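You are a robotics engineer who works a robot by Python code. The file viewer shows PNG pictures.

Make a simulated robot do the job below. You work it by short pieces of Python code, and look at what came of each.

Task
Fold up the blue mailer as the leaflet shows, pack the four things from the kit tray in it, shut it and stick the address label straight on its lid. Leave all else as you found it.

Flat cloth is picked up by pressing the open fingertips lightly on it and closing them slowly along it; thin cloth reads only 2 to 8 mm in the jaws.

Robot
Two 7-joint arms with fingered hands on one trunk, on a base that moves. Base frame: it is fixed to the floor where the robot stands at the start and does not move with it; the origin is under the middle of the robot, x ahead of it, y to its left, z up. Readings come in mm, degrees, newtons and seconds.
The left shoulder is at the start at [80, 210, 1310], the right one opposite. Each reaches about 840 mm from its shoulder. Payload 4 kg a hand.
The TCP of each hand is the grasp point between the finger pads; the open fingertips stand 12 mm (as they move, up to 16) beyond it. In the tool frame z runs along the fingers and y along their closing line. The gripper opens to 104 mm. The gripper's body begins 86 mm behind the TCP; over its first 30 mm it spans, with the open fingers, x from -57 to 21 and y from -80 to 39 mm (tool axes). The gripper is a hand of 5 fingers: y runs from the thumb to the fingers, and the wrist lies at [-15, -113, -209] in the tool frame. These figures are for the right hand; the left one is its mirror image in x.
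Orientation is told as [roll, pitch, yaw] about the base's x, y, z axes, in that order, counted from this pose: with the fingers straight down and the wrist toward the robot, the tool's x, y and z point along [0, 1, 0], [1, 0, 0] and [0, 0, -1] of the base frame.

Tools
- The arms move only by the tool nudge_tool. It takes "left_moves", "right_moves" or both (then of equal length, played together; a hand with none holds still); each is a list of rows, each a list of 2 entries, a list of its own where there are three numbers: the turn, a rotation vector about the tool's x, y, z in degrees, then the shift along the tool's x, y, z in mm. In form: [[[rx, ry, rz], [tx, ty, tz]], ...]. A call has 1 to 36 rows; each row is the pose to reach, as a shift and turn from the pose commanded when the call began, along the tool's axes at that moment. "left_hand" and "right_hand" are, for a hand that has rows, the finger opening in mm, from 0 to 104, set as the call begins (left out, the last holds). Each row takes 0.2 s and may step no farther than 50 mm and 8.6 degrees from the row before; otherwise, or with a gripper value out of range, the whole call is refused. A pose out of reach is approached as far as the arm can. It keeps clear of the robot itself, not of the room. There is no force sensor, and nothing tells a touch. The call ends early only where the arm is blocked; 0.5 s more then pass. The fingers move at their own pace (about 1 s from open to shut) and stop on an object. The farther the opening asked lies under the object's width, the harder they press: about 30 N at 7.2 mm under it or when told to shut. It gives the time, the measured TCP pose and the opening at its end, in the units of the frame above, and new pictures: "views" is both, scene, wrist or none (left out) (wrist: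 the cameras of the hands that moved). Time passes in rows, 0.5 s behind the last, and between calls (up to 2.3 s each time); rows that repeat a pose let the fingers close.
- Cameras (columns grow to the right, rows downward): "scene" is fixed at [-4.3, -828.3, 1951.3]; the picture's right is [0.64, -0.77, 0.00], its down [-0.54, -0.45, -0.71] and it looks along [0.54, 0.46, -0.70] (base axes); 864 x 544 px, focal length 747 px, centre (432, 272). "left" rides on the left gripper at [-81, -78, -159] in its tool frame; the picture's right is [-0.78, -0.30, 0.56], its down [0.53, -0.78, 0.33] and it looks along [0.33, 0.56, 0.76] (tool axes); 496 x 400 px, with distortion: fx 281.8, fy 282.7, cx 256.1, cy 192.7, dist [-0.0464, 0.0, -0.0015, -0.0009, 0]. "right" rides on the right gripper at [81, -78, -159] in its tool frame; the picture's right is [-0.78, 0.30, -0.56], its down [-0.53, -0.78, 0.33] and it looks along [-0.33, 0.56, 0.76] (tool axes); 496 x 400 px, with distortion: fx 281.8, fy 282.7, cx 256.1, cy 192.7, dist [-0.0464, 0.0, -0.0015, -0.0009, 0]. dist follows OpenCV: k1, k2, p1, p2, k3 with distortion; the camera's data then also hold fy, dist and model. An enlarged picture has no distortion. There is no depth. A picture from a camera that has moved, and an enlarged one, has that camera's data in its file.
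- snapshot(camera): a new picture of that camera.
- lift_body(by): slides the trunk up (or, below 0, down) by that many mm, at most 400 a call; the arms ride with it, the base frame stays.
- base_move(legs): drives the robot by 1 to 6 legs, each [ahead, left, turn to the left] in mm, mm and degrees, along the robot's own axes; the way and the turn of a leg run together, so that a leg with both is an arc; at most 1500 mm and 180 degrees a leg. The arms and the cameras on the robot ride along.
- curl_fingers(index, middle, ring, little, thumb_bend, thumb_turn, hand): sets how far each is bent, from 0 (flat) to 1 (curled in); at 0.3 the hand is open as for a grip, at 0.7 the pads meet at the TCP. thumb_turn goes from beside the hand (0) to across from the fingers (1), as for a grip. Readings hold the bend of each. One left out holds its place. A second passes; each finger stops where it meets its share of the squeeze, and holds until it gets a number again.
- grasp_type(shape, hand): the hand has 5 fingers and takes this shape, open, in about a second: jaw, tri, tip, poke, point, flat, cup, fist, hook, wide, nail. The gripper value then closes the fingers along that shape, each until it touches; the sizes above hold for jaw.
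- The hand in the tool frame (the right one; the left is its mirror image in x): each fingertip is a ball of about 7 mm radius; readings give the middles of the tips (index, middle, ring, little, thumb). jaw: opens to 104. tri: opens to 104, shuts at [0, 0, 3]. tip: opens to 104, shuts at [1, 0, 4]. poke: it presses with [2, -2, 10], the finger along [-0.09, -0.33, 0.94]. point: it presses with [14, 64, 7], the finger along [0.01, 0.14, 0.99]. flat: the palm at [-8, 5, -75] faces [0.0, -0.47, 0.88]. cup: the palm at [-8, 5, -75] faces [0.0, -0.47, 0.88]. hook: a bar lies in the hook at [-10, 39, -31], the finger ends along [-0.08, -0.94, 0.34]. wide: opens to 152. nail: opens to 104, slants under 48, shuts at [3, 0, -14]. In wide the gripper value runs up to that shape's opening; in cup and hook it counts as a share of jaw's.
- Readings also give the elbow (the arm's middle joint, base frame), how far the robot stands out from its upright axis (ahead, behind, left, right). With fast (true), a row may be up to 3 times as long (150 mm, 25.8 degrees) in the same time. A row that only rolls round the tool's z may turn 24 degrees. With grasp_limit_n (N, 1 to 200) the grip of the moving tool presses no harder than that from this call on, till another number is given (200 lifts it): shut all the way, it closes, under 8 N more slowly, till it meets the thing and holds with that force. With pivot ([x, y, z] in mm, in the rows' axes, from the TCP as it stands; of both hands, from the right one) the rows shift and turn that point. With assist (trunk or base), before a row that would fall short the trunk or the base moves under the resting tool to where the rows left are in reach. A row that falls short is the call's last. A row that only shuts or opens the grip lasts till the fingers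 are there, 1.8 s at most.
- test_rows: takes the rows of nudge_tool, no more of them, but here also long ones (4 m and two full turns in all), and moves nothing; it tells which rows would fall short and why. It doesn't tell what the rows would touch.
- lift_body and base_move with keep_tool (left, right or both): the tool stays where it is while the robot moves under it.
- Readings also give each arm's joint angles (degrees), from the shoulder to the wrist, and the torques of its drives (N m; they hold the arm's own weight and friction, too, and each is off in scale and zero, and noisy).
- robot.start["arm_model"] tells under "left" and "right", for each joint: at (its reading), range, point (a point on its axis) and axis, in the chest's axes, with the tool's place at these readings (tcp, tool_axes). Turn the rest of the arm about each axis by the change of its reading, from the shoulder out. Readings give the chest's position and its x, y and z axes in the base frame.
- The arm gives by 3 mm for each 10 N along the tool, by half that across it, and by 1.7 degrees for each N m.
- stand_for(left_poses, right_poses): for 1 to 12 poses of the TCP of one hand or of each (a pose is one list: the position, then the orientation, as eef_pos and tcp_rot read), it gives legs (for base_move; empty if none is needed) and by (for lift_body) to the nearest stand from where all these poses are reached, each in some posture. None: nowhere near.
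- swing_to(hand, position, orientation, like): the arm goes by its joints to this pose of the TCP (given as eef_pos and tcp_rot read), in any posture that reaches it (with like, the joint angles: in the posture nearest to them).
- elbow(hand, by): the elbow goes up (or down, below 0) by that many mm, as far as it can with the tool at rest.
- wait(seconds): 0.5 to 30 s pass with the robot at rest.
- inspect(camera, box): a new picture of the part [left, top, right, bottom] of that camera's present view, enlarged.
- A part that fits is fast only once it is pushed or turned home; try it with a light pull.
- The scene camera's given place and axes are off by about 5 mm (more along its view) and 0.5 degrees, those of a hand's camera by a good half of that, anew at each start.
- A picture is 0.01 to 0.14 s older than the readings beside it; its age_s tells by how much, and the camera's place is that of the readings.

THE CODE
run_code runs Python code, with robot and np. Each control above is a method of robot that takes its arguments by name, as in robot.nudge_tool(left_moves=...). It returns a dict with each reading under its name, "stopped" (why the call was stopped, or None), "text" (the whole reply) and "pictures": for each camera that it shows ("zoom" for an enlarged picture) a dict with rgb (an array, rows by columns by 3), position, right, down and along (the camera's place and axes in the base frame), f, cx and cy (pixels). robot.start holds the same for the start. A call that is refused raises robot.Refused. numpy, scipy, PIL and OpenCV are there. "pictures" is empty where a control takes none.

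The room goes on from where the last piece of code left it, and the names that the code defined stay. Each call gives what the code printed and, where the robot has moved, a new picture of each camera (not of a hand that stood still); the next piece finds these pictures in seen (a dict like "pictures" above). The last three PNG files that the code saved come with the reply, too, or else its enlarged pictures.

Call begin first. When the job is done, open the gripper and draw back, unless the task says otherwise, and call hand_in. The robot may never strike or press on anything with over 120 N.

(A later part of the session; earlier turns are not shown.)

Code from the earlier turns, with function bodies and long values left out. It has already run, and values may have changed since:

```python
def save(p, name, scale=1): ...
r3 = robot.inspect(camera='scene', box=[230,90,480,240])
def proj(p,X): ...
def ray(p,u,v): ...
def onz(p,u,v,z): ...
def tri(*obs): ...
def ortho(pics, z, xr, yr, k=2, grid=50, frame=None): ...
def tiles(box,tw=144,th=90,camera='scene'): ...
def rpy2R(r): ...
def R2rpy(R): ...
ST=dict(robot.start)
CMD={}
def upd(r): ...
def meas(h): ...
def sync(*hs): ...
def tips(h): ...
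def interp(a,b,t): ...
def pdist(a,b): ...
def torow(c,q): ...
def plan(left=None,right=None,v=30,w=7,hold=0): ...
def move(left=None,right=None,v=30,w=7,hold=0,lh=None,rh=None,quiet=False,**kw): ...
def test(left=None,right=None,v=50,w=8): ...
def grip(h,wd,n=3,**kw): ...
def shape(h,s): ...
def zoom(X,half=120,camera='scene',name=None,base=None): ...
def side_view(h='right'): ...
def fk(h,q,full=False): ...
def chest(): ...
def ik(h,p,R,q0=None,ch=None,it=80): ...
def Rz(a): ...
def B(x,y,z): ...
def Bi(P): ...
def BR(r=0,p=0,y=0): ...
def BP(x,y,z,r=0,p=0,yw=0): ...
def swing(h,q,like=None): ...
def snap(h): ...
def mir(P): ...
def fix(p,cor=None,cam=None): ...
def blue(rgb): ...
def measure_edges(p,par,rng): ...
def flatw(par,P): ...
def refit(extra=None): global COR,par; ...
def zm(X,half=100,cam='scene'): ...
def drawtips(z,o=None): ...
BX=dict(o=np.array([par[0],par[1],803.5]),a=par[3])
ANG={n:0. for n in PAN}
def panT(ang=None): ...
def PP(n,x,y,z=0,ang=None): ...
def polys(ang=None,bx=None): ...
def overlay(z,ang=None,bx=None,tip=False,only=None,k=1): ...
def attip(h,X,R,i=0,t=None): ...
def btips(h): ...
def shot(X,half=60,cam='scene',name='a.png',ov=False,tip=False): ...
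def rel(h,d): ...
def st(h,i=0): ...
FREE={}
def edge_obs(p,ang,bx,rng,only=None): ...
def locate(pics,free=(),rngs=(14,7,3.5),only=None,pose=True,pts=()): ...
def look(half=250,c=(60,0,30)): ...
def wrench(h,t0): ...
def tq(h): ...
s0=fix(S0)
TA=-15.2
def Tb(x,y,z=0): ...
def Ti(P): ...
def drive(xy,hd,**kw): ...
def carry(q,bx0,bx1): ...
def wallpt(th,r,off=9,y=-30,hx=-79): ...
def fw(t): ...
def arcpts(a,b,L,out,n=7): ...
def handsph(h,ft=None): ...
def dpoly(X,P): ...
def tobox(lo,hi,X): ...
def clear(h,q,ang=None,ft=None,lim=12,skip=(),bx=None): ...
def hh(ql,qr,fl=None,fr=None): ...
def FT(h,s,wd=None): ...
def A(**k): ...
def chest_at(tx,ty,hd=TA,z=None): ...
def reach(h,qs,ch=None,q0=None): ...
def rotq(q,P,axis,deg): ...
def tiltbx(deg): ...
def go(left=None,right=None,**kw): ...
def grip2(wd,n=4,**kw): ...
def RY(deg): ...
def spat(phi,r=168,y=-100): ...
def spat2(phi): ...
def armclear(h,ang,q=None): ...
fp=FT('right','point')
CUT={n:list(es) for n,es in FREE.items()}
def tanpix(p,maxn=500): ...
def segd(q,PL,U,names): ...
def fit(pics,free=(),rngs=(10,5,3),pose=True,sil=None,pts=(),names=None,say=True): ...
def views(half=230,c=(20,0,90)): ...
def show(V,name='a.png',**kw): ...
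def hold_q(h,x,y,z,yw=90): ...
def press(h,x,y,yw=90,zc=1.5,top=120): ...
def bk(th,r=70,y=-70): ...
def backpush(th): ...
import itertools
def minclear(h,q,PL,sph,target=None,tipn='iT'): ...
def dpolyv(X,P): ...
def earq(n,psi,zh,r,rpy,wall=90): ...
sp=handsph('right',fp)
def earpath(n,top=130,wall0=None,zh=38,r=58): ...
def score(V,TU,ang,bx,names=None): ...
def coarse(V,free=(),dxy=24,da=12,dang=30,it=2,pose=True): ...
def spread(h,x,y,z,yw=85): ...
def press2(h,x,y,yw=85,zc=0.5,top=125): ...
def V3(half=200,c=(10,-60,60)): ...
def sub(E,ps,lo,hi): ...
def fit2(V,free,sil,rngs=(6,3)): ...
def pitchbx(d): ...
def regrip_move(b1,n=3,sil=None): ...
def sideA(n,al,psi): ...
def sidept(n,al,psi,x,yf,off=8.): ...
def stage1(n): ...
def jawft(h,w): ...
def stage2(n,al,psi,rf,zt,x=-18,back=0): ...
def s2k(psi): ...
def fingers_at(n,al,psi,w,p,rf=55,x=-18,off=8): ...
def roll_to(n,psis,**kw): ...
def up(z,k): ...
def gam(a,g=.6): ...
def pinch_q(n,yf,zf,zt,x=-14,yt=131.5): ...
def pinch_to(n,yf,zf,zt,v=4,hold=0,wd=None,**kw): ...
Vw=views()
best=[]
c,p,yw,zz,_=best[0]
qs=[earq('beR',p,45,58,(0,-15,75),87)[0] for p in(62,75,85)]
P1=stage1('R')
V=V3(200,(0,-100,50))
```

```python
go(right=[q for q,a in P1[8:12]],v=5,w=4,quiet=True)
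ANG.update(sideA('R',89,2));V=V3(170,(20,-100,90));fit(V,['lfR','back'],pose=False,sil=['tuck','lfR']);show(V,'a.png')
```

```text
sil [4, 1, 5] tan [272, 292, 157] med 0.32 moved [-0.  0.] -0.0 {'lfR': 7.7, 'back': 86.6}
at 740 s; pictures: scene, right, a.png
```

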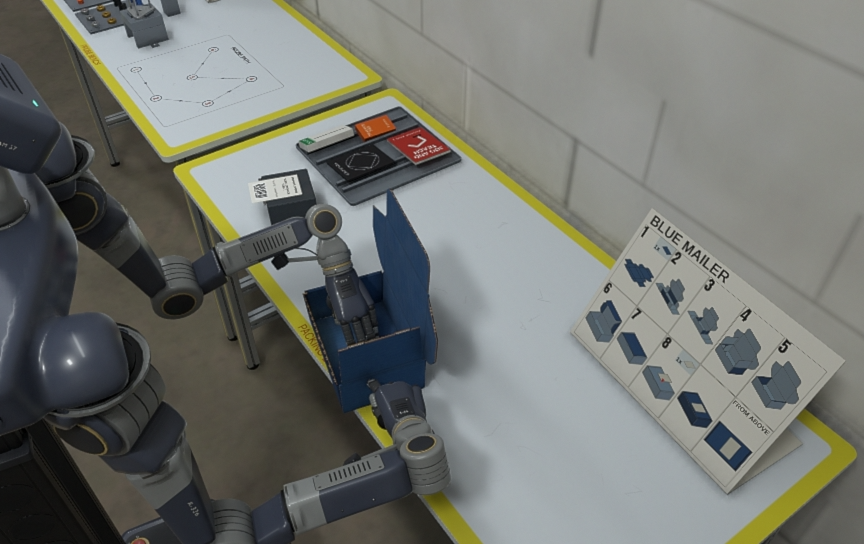

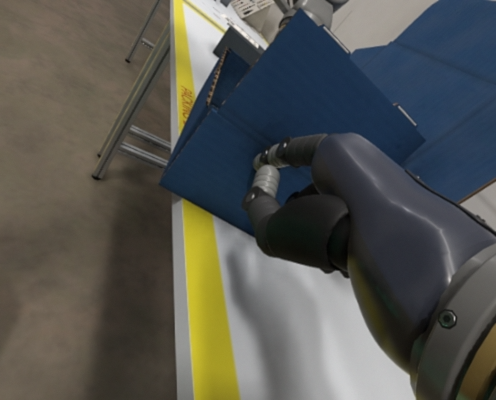

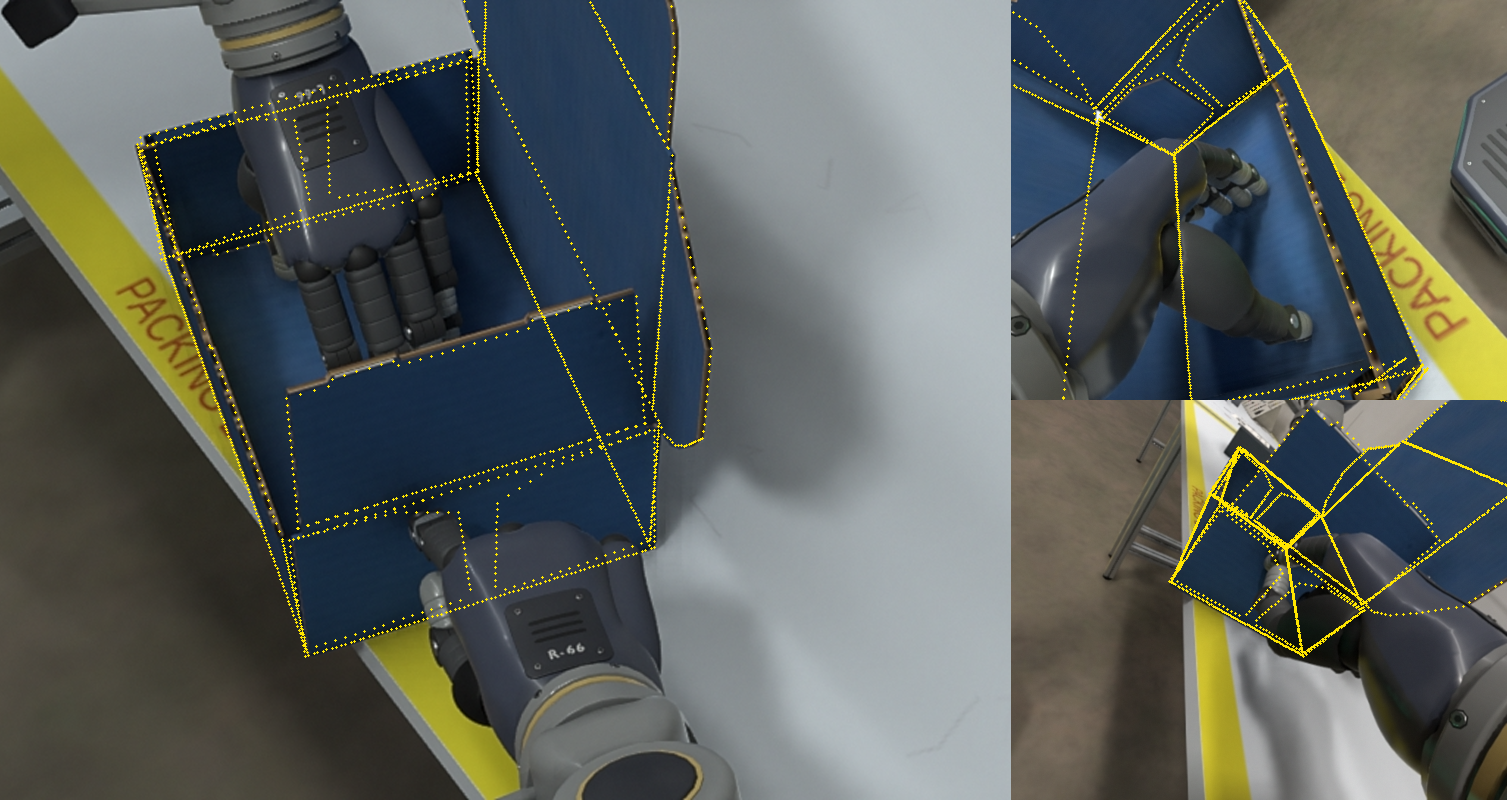

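```python
go(right=[q for q,a in P1[12:18]],v=6,w=4,quiet=True)
back=[attip('right',sidept('R',al,ps,-22,270,8),BR(0,p,86),t=fp[0]) for al,ps,p in((90,60,-14),(85,40,-22),(70,30,-28),(50,15,-30),(40,10,-30))]
go(right=back,v=12,quiet=True)
go(right=rel('right',[0,-45,10]),quiet=True)
ANG.update(sideA('R',66,42));V=V3(170,(0,-100,70));fit(V,['soR','siR','feR','beR'],pose=False,sil=['siR','tuck'],rngs=(8,4));show(V,'a.png')
shape('right','jaw');grip('right',66,4,grasp_limit_n=22)
Q=[fingers_at('R',62,40,66,-40,off=25)]+[fingers_at('R',al,ps,66,-40) for al,ps in((64,42),(74,50),(83,60),(90,72))]
t=test(right=Q+[stage2('R',*s2k(p))[0] for p in(100,140,180)]);print(t[:100])
go(right=Q[0],v=15,quiet=True)
go(right=Q[1:],v=6,quiet=True)
roll_to('R',[88,102,114,122,131,139,147])
V=V3(130,(0,-90,50));show(V,'b.png')
```

```text
sil [3, 1, 19] tan [297, 298, 4] med 0.28 moved [ 0. -0.] -0.0 {'soR': 64.7, 'siR': 24.2, 'feR': 88.5, 'beR': 85.8}
every row is in reach
right fingertips at the last pose, as now bent (base frame): [[572.0, -182.0, 
88 w 62 59.2 lag [-2.6 -1.4  0.3] tips [  -9.6  -64.8   98.3  -20.3 -132.2   63.4]
102 w 58 56.7 lag [-1.8 -0.7  1.3] tips [  -8.3  -63.3   86.3  -19.3 -131.    63.7]
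114 w 53 47.5 lag [-2.2 -1.7  2.4] tips [  -9.3  -68.2   75.2  -20.5 -131.5   64.6]
122 w 49 49.6 lag [-2.1 -0.4  0.9] tips [  -9.4  -67.7   66.5  -19.4 -134.2   61.3]
131 w 44 43.6 lag [-2.5 -2.9  1.1] tips [  -9.4  -74.7   59.5  -20.4 -133.7   60.8]
139 w 39 36.5 lag [-1.9 -0.6  0.4] tips [  -8.5  -79.7   53.5  -20.  -131.2   57.1]
147 w 33 32.1 lag [-0.5 -1.3  2.4] tips [  -7.4  -86.6   53.2  -18.6 -130.5   56.9]
at 770 s; pictures: scene, right, a.png, b.png
```

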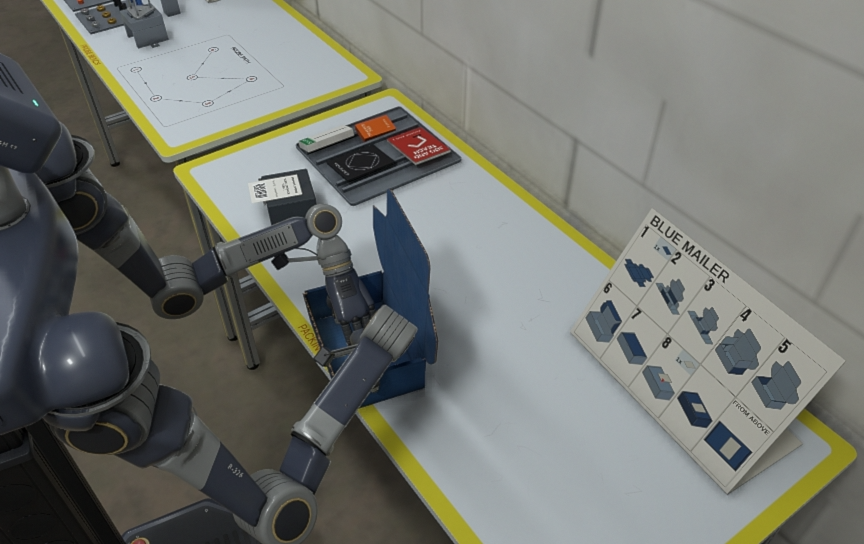

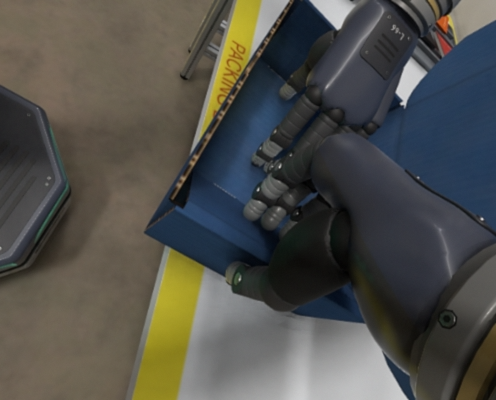

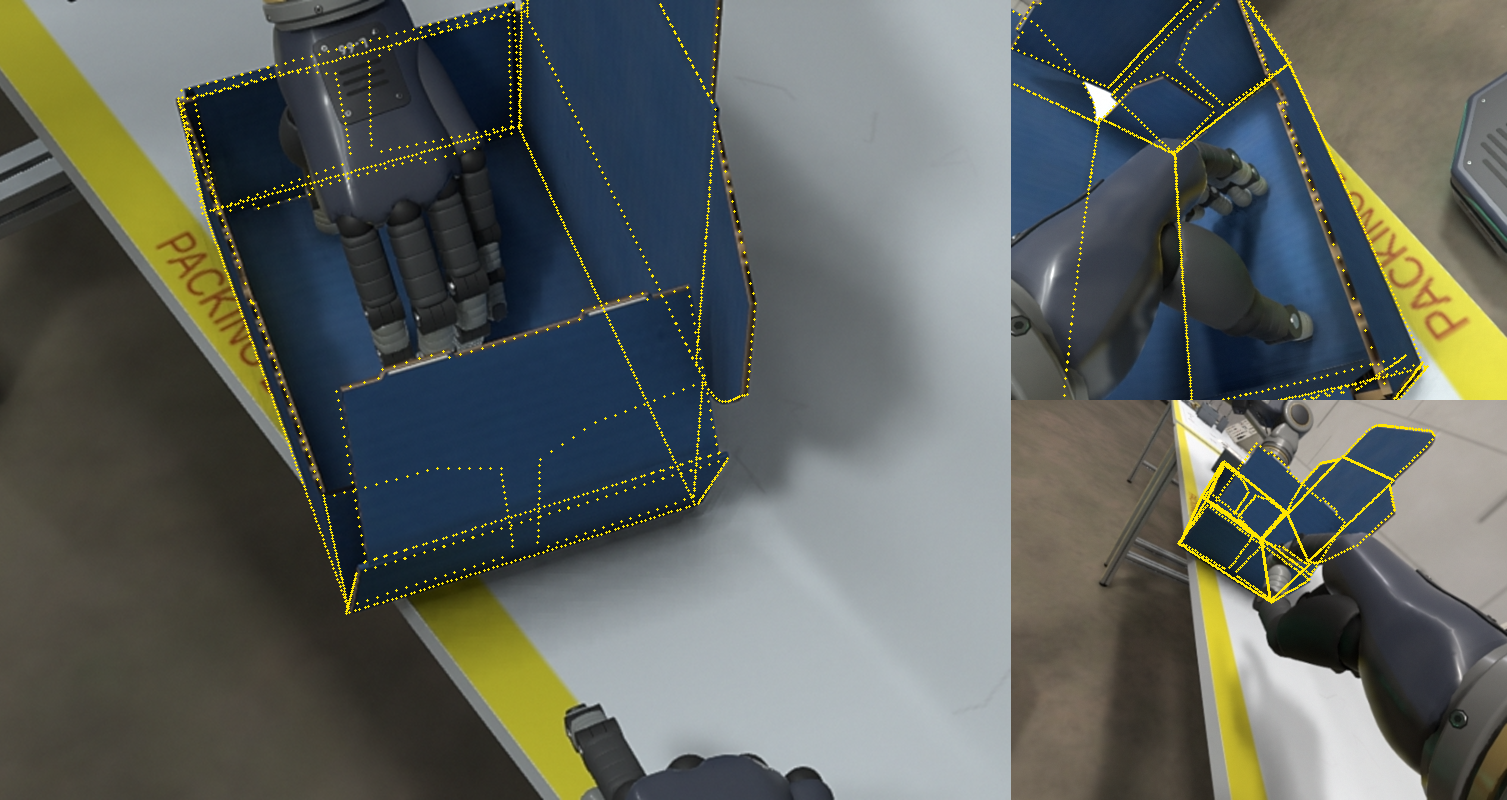

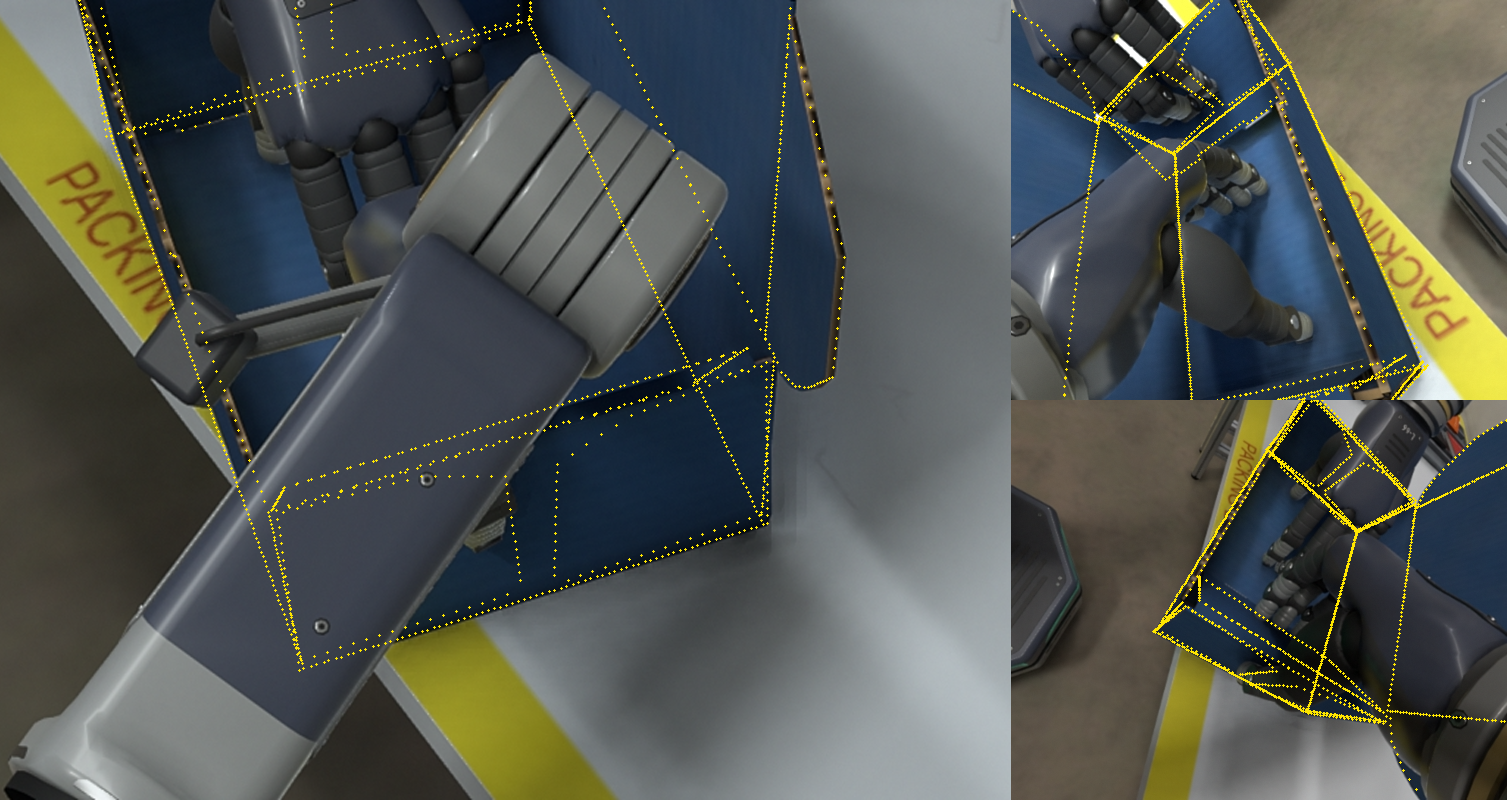

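```python
pinch_to('R',91,47,52,grasp_limit_n=200,yt=132)
pinch_to('R',85,32,38,yt=132)
pinch_to('R',78,15,23,yt=132.5)
for yf in(85,91,97,103,108):
    pinch_to('R',yf,15,21-(yf-85)*.15,hold=1,yt=132.5-(yf-85)*.08)
move(right=rel('right',[0,0,-1]),rh=0,hold=2,quiet=True);print(ST['right_grip_width'])
move(right=rel('right',[0,0,-2]),hold=2,quiet=True)
print('lag',(meas('right')[0]-CMD['right'][0])@Rz(BX['a']),btips('right')[[1,4]].ravel())
z4=zm(B(-42,-113,2),25,'left');z5=zm(B(0,-113,20),70,'left')
save(gam(np.hstack([up(z4,1.4),up(z5,1.4*z4['rgb'].shape[0]/z5['rgb'].shape[0])])),'a.png')
```

```text
w 26 22.0 lag [-1.8 -2.1  1.4] tips [  -4.6  -97.8   50.9  -16.9 -129.4   54.8]
w 32 34.6 lag [-2.   1.3  0.6] tips [  -5.8  -85.3   32.9  -16.8 -129.7   39.9]
w 40 39.0 lag [-3.  -0.7 -0.2] tips [  -7.   -81.6   16.7  -18.5 -130.7   23.5]
w 33 30.1 lag [-1.8 -2.7  0.6] tips [  -5.2  -90.6   17.2  -16.7 -129.9   22.2]
w 26 27.4 lag [-0.6  0.2  0.9] tips [  -4.1  -89.2   15.5  -15.4 -128.6   22.9]
w 20 17.8 lag [-0.6 -6.6 -0.7] tips [  -4.9 -109.3   17.5  -15.6 -128.8   21.7]
w 13 13.1 lag [-1.6 -2.8  2. ] tips [  -4.2 -108.2   17.3  -17.3 -128.7   22.5]
w 8 11.4 lag [-1.6 -1.6  0.4] tips [  -4.7 -108.6   17.   -16.2 -128.5   19.3]
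9.2
lag [-1.5  0.2  3.8] [  -5.9 -107.7   17.9  -16.6 -126.3   20.6]
at 780 s; pictures: scene, right, a.png
```

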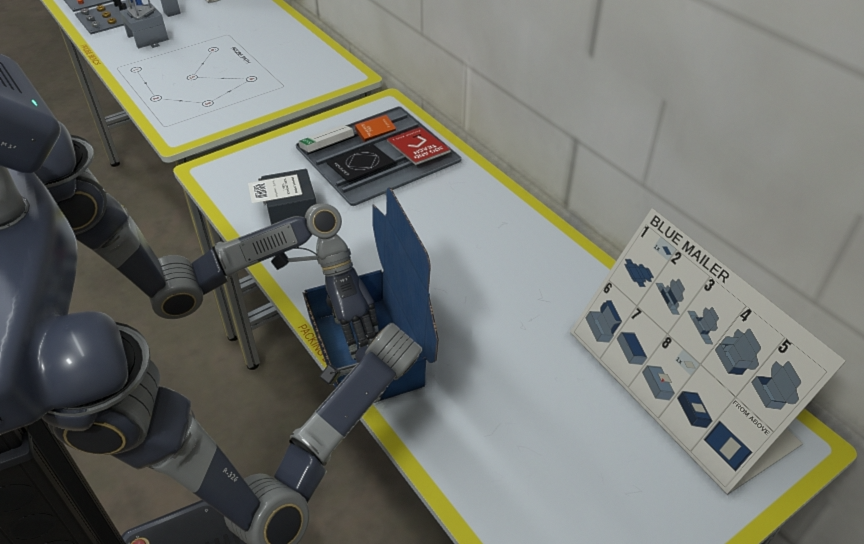

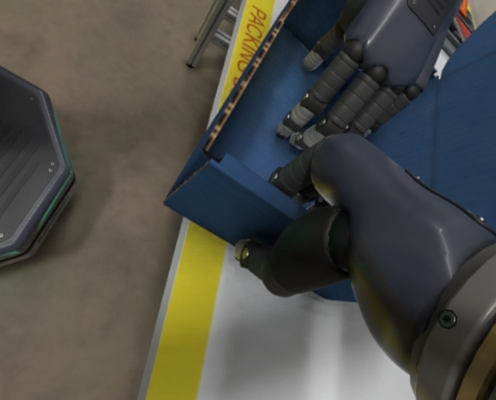

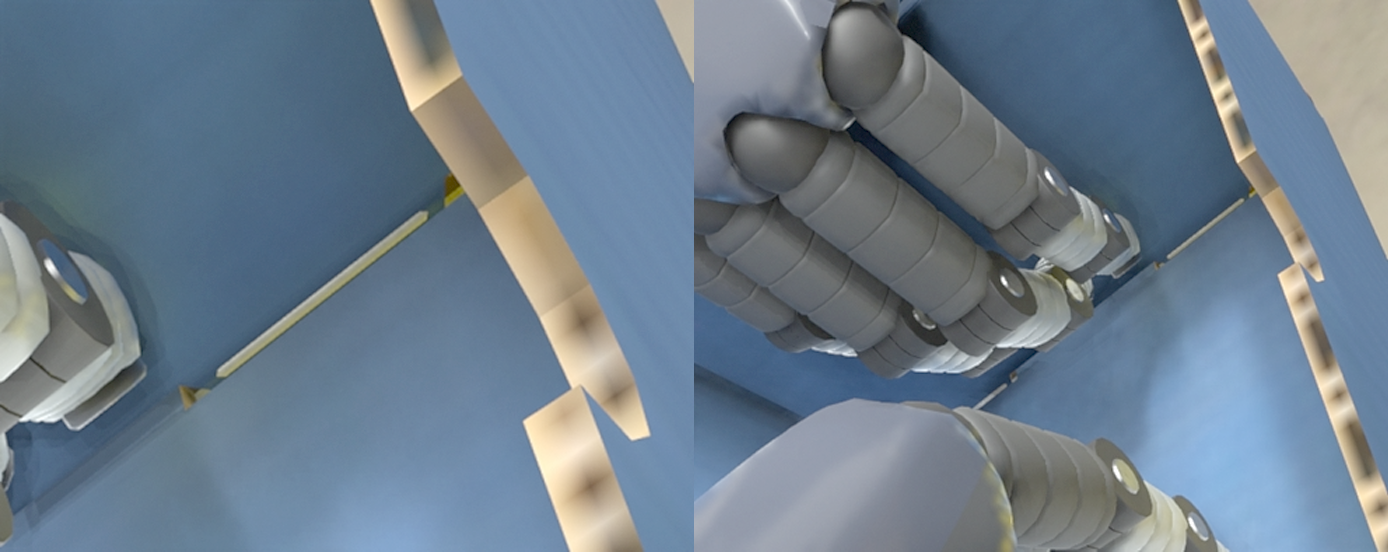

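```python
move(right=rel('right',[0,0,2]),rh=22,hold=2,quiet=True)
grip('right',42,3)
go(right=rel('right',[0,0,100]),v=15,quiet=True)
z5=zm(B(0,-113,20),70,'left')
go(right=BP(-60,-230,170,0,0,40),left=[rel('left',[0,0,130]),BP(-60,200,170,0,0,-40)],quiet=True)
ANG.update(sideA('R',90,180));ANG.update(feL=90,feR=90,beL=90,beR=90)
for n in('feL','feR','beL','beR','siL','siR'): CUT[n]=[];FREE[n]=[]
FREE['soL']=[(3,0)];FREE['soR']=[(3,0)];FREE['front']=[(6,0)];FREE['soL']=[(0,1),(2,3),(3,0)];FREE['soR']=list(FREE['soL'])
V=views(200,(20,0,100));fit(V,['back','front','lid','lfL','lfR','tuck'],rngs=(7,4,3));show(V);save(gam(up(z5,1.5)),'b.png')
```

```text
sil [29, 22, 31] tan [298, 54, 110] med 0.22 moved [1.3 0.4] 0.0 {'back': 87.8, 'front': 87.0, 'lid': -2.1, 'lfL': 1.8, 'lfR': 8.8, 'tuck': 1.4}
at 789 s; pictures: scene, right, left, a.png, b.png
```

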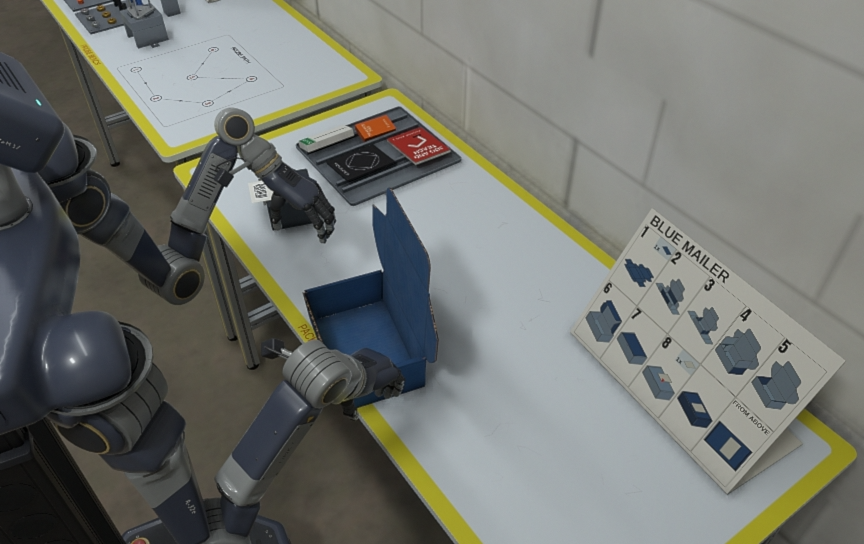

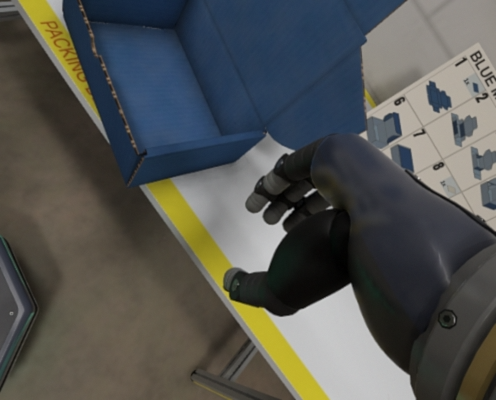

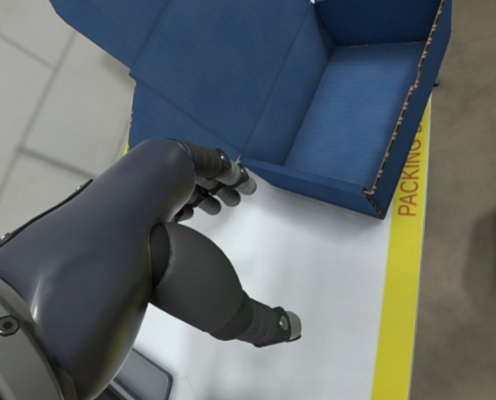

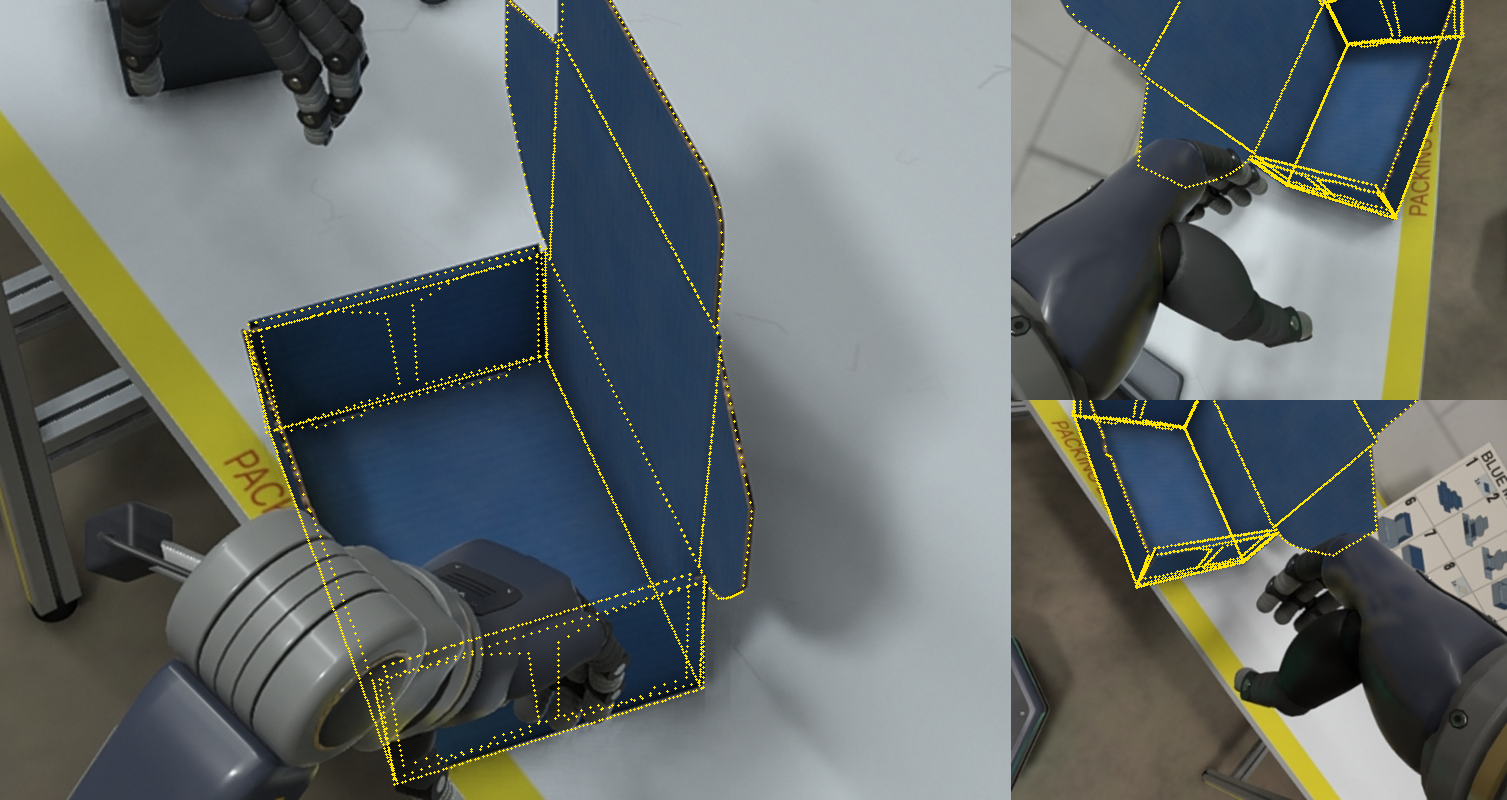

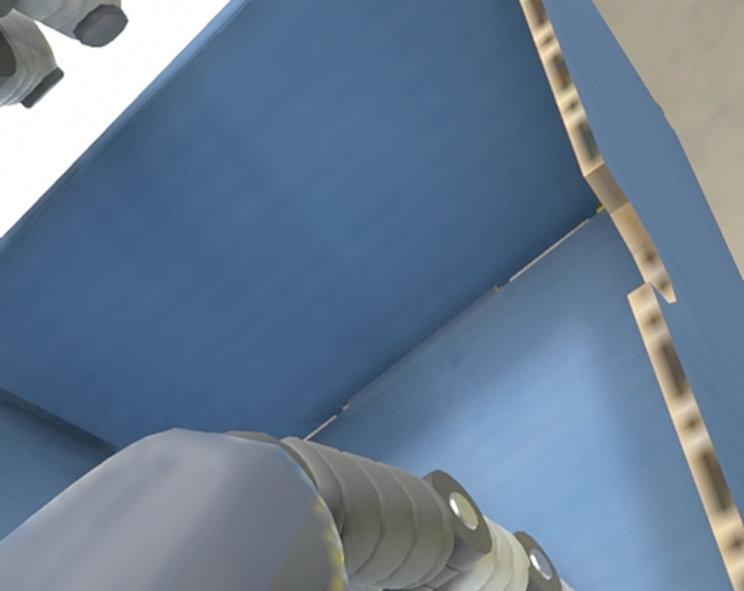

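```python
def carry_box(b1,n=4,top=130):
    for h in('left','right'):
        if ST[h+'_shape']!='tri': shape(h,'tri')
    grip2(45,3)
    ql,qr=BP(-20,119.5,66,0,0,-90),BP(-20,-119.5,66,0,0,90);print(clear('left',ql,lim=8),clear('right',qr,lim=8))
    b0=dict(BX);bs=[dict(o=b0['o']+(b1['o']-b0['o'])*t,a=b0['a']+(b1['a']-b0['a'])*t) for t in np.linspace(0,1,n+1)[1:]]
    U=np.array([0,0,top-66.]);L=[(ql[0]+U,ql[1]),ql];R=[(qr[0]+U,qr[1]),qr]
    t=test(L+[carry(ql,b0,b) for b in bs],R+[carry(qr,b0,b) for b in bs])
    if not t.startswith('every'): print(t[:600]);return False
    go(left=L[0],right=R[0],quiet=True);go(left=ql,right=qr,v=15,quiet=True)
    grip2(0,5,grasp_limit_n=10)
    go(left=[carry(ql,b0,b) for b in bs],right=[carry(qr,b0,b) for b in bs],v=8,w=2,quiet=True)
    BX.update(b1);grip2(45,3,grasp_limit_n=200)
    move(left=rel('left',[0,0,65]),right=rel('right',[0,0,65]),quiet=True);return True
drive(Tb(-340,-40),TA-5)
if carry_box(dict(o=Tb(190,-40,1),a=TA)):
    go(left=BP(-80,220,170,0,0,-30),right=BP(-80,-240,170,0,0,30),quiet=True)
    V=views(200,(20,0,100));fit(V,['back','front','lid'],rngs=(7,4,3));show(V)
```

```text
robot [222.4, -12.5, -19.9] [-338.2  -42.7]
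{} {}
sil [38, 26, 34] tan [296, 20, 77] med 0.26 moved [-1.2 -0.4] 0.5 {'back': 88.5, 'front': 86.6, 'lid': -2.7}
at 811 s; pictures: scene, right, left, a.png
```

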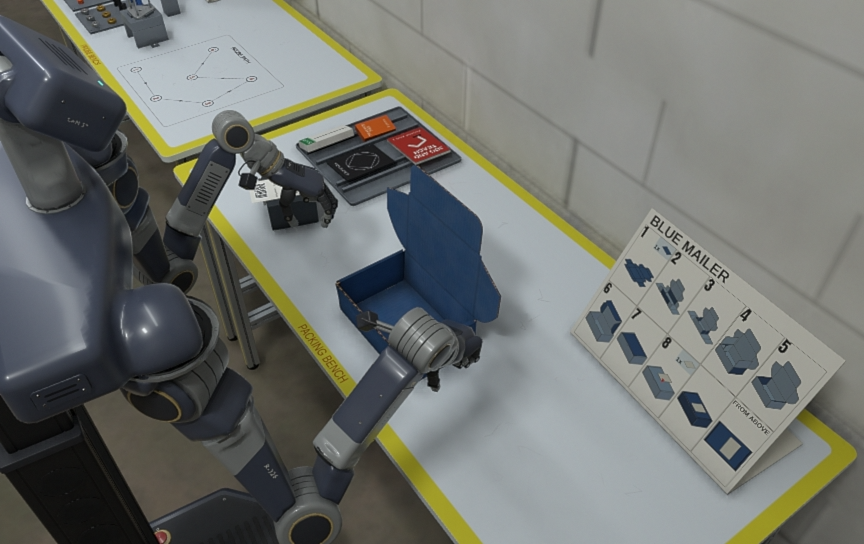

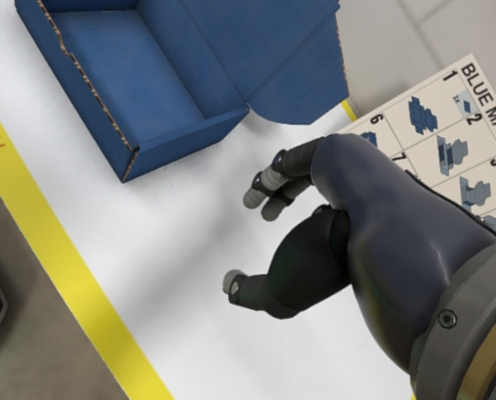

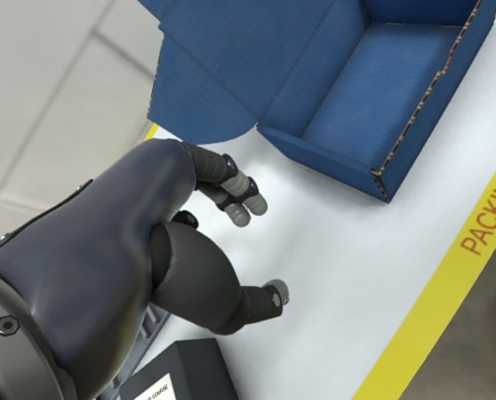

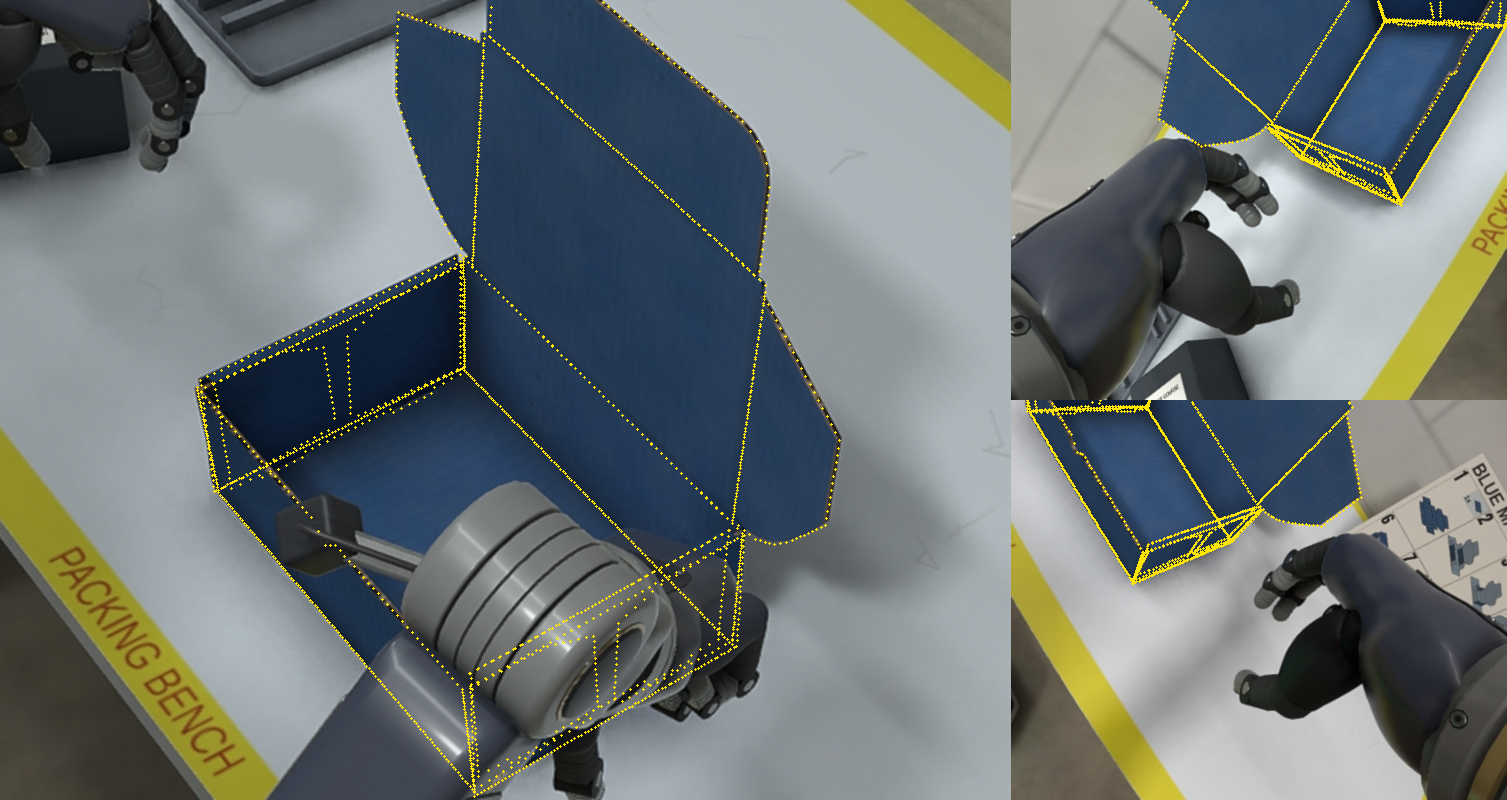

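```python
print('leg',Ti(onz(s0,252,367,0)),Ti(onz(s0,233,338,0)))
def TR(r=0,p=0,y=0): return Rz(TA)@rpy2R([r,p,y])
def TQ(x,y,z,r=0,p=0,yw=0): return (Tb(x,y,z),TR(r,p,yw))
go(left=TQ(40,190,200,0,0,-10),right=TQ(20,-280,200,0,0,10),quiet=True)
drive(Tb(-330,330),TA);drive(Tb(-215,330),TA)
KV=[]
for q in[TQ(390,600,170,0,0,-10),TQ(480,560,150,0,-10,0),TQ(370,560,170,0,0,-45)]:
    go(left=q,hold=1,quiet=True);KV.append(snap('left'))
go(left=TQ(250,620,220,0,0,-10),quiet=True)
KS=zm(Tb(470,510,20),150)
save(KS,'a.png');save(np.hstack([k['rgb'] for k in KV]),'b.png',1.2)
```

```text
leg [  58.8  704.4 -802.5] [  60.3  855.5 -802.5]
robot [328.5, 339.9, -15.6] [-328.3  325.2]
robot [434.7, 313.2, -15.2] [-218.8  327.3]
at 825 s; pictures: scene, right, left, a.png, b.png
```

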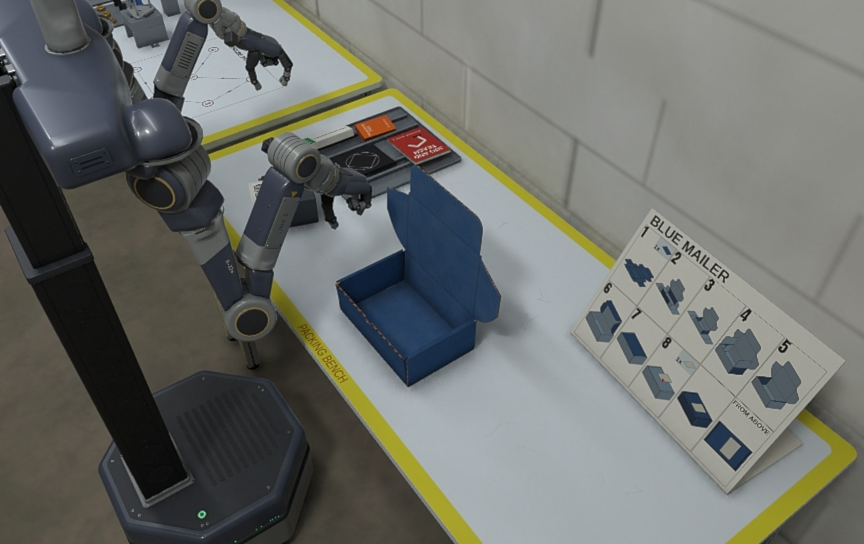

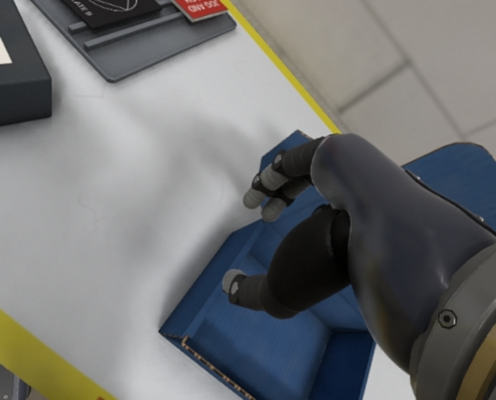

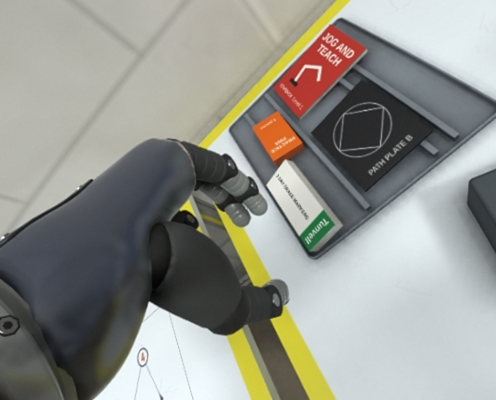

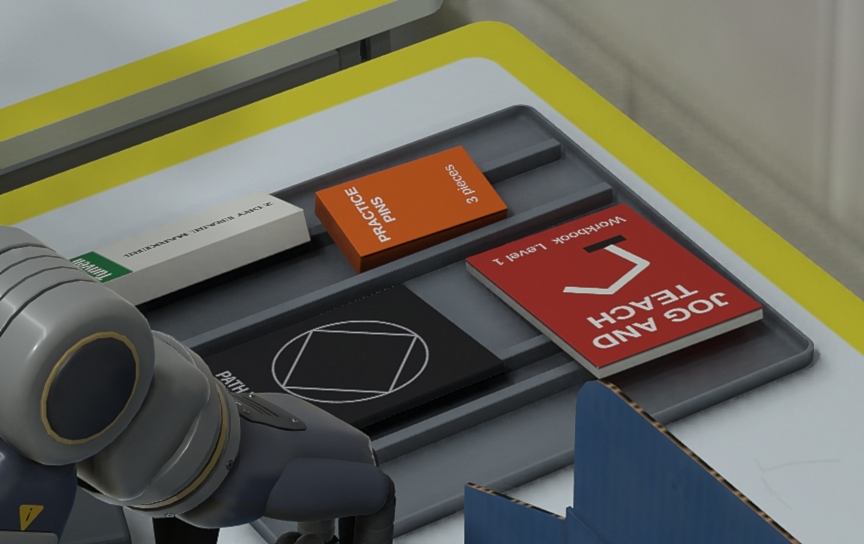

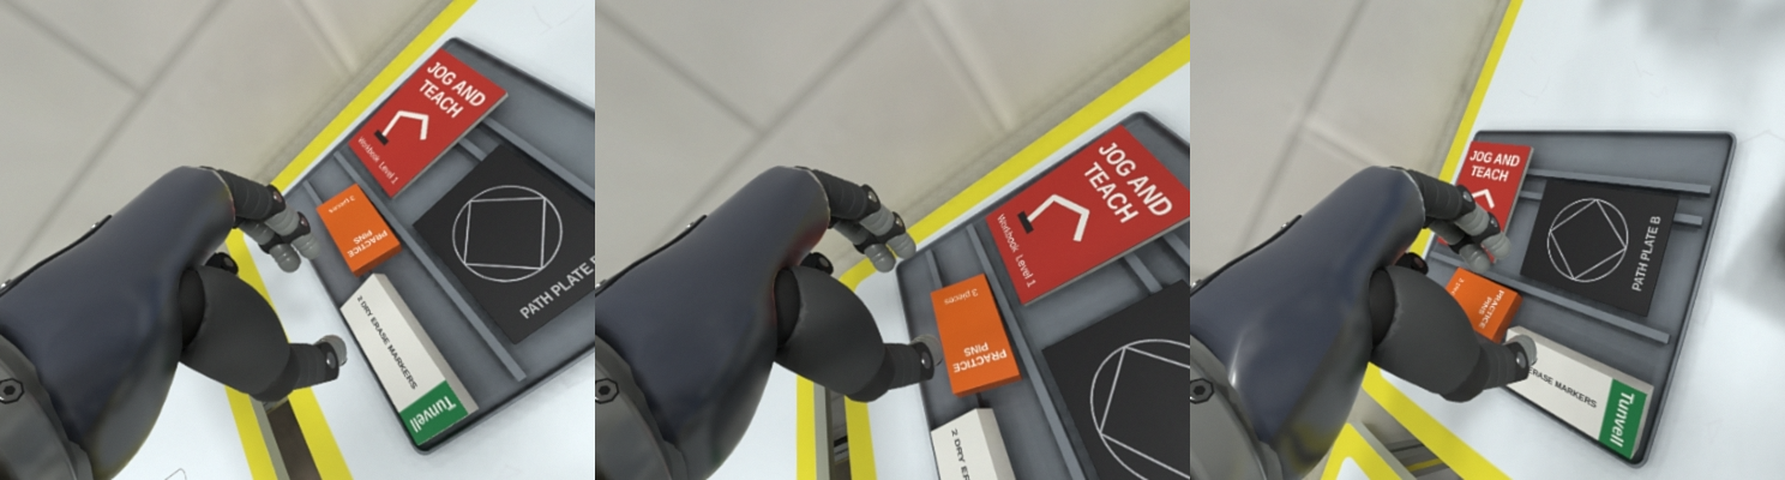

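```python
zc=dict(r3['pictures']['zoom']);zc['cam']='scene';a=fix(zc);b=fix(KV[0]);c_=fix(KV[1]);d_=fix(KV[2]);ks=fix(KS)
def T3(*o):
    X,e=tri(*o);return Ti(X),e
k=1.2
pts={'book':[T3((ks,466,259),(b,389/k,195/k),(c_,(1021-595)/k,303/k)),T3((ks,618,203),(b,349/k,141/k),(c_,(987-595)/k,216/k)),T3((ks,762,309),(b,440/k,47/k),(c_,(1122-595)/k,125/k)),T3((ks,598,368),(b,508/k,92/k))],
'pins':[T3((ks,315,193),(b,352/k,272/k),(c_,(952-595)/k,392/k)),T3((ks,462,146),(b,316/k,206/k),(c_,(931-595)/k,288/k)),T3((ks,507,207),(b,355/k,184/k),(c_,(984-595)/k,274/k)),T3((ks,361,258),(b,396/k,238/k),(c_,(1014-595)/k,376/k))],
'mark':[T3((a,238,187),(b,417/k,447/k)),T3((a,400,135),(b,341/k,308/k)),T3((a,427,151),(b,371/k,278/k)),T3((a,267,206),(b,468/k,416/k))],
'plate':[T3((a,335,264),(b,499/k,343/k),(d_,(1648-1190)/k,316/k)),T3((ks,404,284),(b,413/k,221/k),(d_,(1520-1190)/k,275/k)),T3((ks,510,367),(b,501/k,145/k),(d_,(1546-1190)/k,179/k)),T3((a,408,322),(d_,(1679-1190)/k,197/k))]}
for n,v in pts.items(): print(n,[(x.round(0).tolist(),e) for x,e in v])
```

```text
book [([514.0, 532.0, 10.0], [0.7, 1.7, 1.2]), ([613.0, 523.0, 15.0], [1.2, 0.7, 0.5]), ([608.0, 378.0, 27.0], [0.4, 1.2, 0.8]), ([503.0, 385.0, 26.0], [0.6, 0.6])]
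pins [([463.0, 610.0, 30.0], [0.6, 0.3, 0.6]), ([558.0, 601.0, 31.0], [1.3, 0.2, 1.4]), ([554.0, 551.0, 17.0], [0.8, 0.7, 1.3]), ([461.0, 557.0, 19.0], [2.3, 4.7, 4.5])]
mark [([311.0, 646.0, 22.0], [2.5, 2.5]), ([451.0, 645.0, 13.0], [3.1, 3.1]), ([450.0, 598.0, 25.0], [2.3, 2.3]), ([310.0, 595.0, 34.0], [2.4, 2.4])]
plate [([335.0, 540.0, 4.0], [0.6, 7.8, 7.7]), ([473.0, 532.0, 8.0], [0.8, 1.4, 2.1]), ([471.0, 422.0, 18.0], [0.7, 3.4, 2.9]), ([330.0, 426.0, 23.0], [2.2, 2.2])]
at 825 s; pictures: none, as the robot has not moved
```

```python
import inspect as _i
s=snap('scene');save(s,'s.png',1.5)
z=zm(Tb(470,500,20),110);print(z['rgb'].shape);save(z,'z.png',1.3)
l=snap('left');save(l,'l.png',2)
print(ST['text'])
```

```text
(544, 864, 3)
clock: 824.7
left_eef_pos: [963.5, 471.0, 1025.3]
left_tcp_rot: [0.3, 0.0, -25.1]
left_grip_width: 45.3
left_shape: tri
left_bend: [0.53, 0.52, 0.95, 0.96, 0.52, 1.0]
left_fingertips: [[-8.1, 29.8, 3.9], [8.1, 30.0, 3.9], [24.7, -7.4, -56.7], [36.4, -8.5, -62.2], [0.0, -30.1, 3.5]]
left_joint angles: [42.4, 35.2, -24.6, 112.9, 31.2, -106.6, -7.9]
left_joint torques: [0.54, 10.03, 1.05, 3.57, 0.19, 0.9, 0.17]
left_elbow: [703.9, 578.5, 984.5]
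right_eef_pos: [748.2, 15.7, 1002.9]
right_tcp_rot: [0.1, 0.0, -0.6]
right_grip_width: 45.6
right_shape: tri
right_bend: [0.52, 0.53, 0.95, 0.96, 0.51, 1.0]
right_fingertips: [[8.9, 29.5, 4.1], [-9.1, 29.4, 4.6], [-25.1, -7.0, -55.5], [-35.9, -8.0, -61.0], [0.1, -31.5, 2.7]]
right_joint angles: [46.0, 18.8, -36.5, 133.7, 26.0, -110.4, -4.7]
right_joint torques: [0.15, 5.56, 1.11, 2.97, 0.05, 0.98, 0.02]
right_elbow: [485.0, 14.5, 951.8]
left joints allow a turn about the tool's z of: [190.0, -40.0]
trunk travel left (down, up): [-614.0, 226.0]
robot x, y, heading: [434.6, 313.2, -15.2]
stands out: [535.0, 270.0, 387.0, 334.0]
chest position: [438.8, 318.0, 1239.0]
chest axes: [[0.9646, -0.2637, -0.0018], [0.2637, 0.9646, -0.0002], [0.0018, -0.0002, 1.0]]
at 825 s; pictures: s.png, z.png, l.png
```

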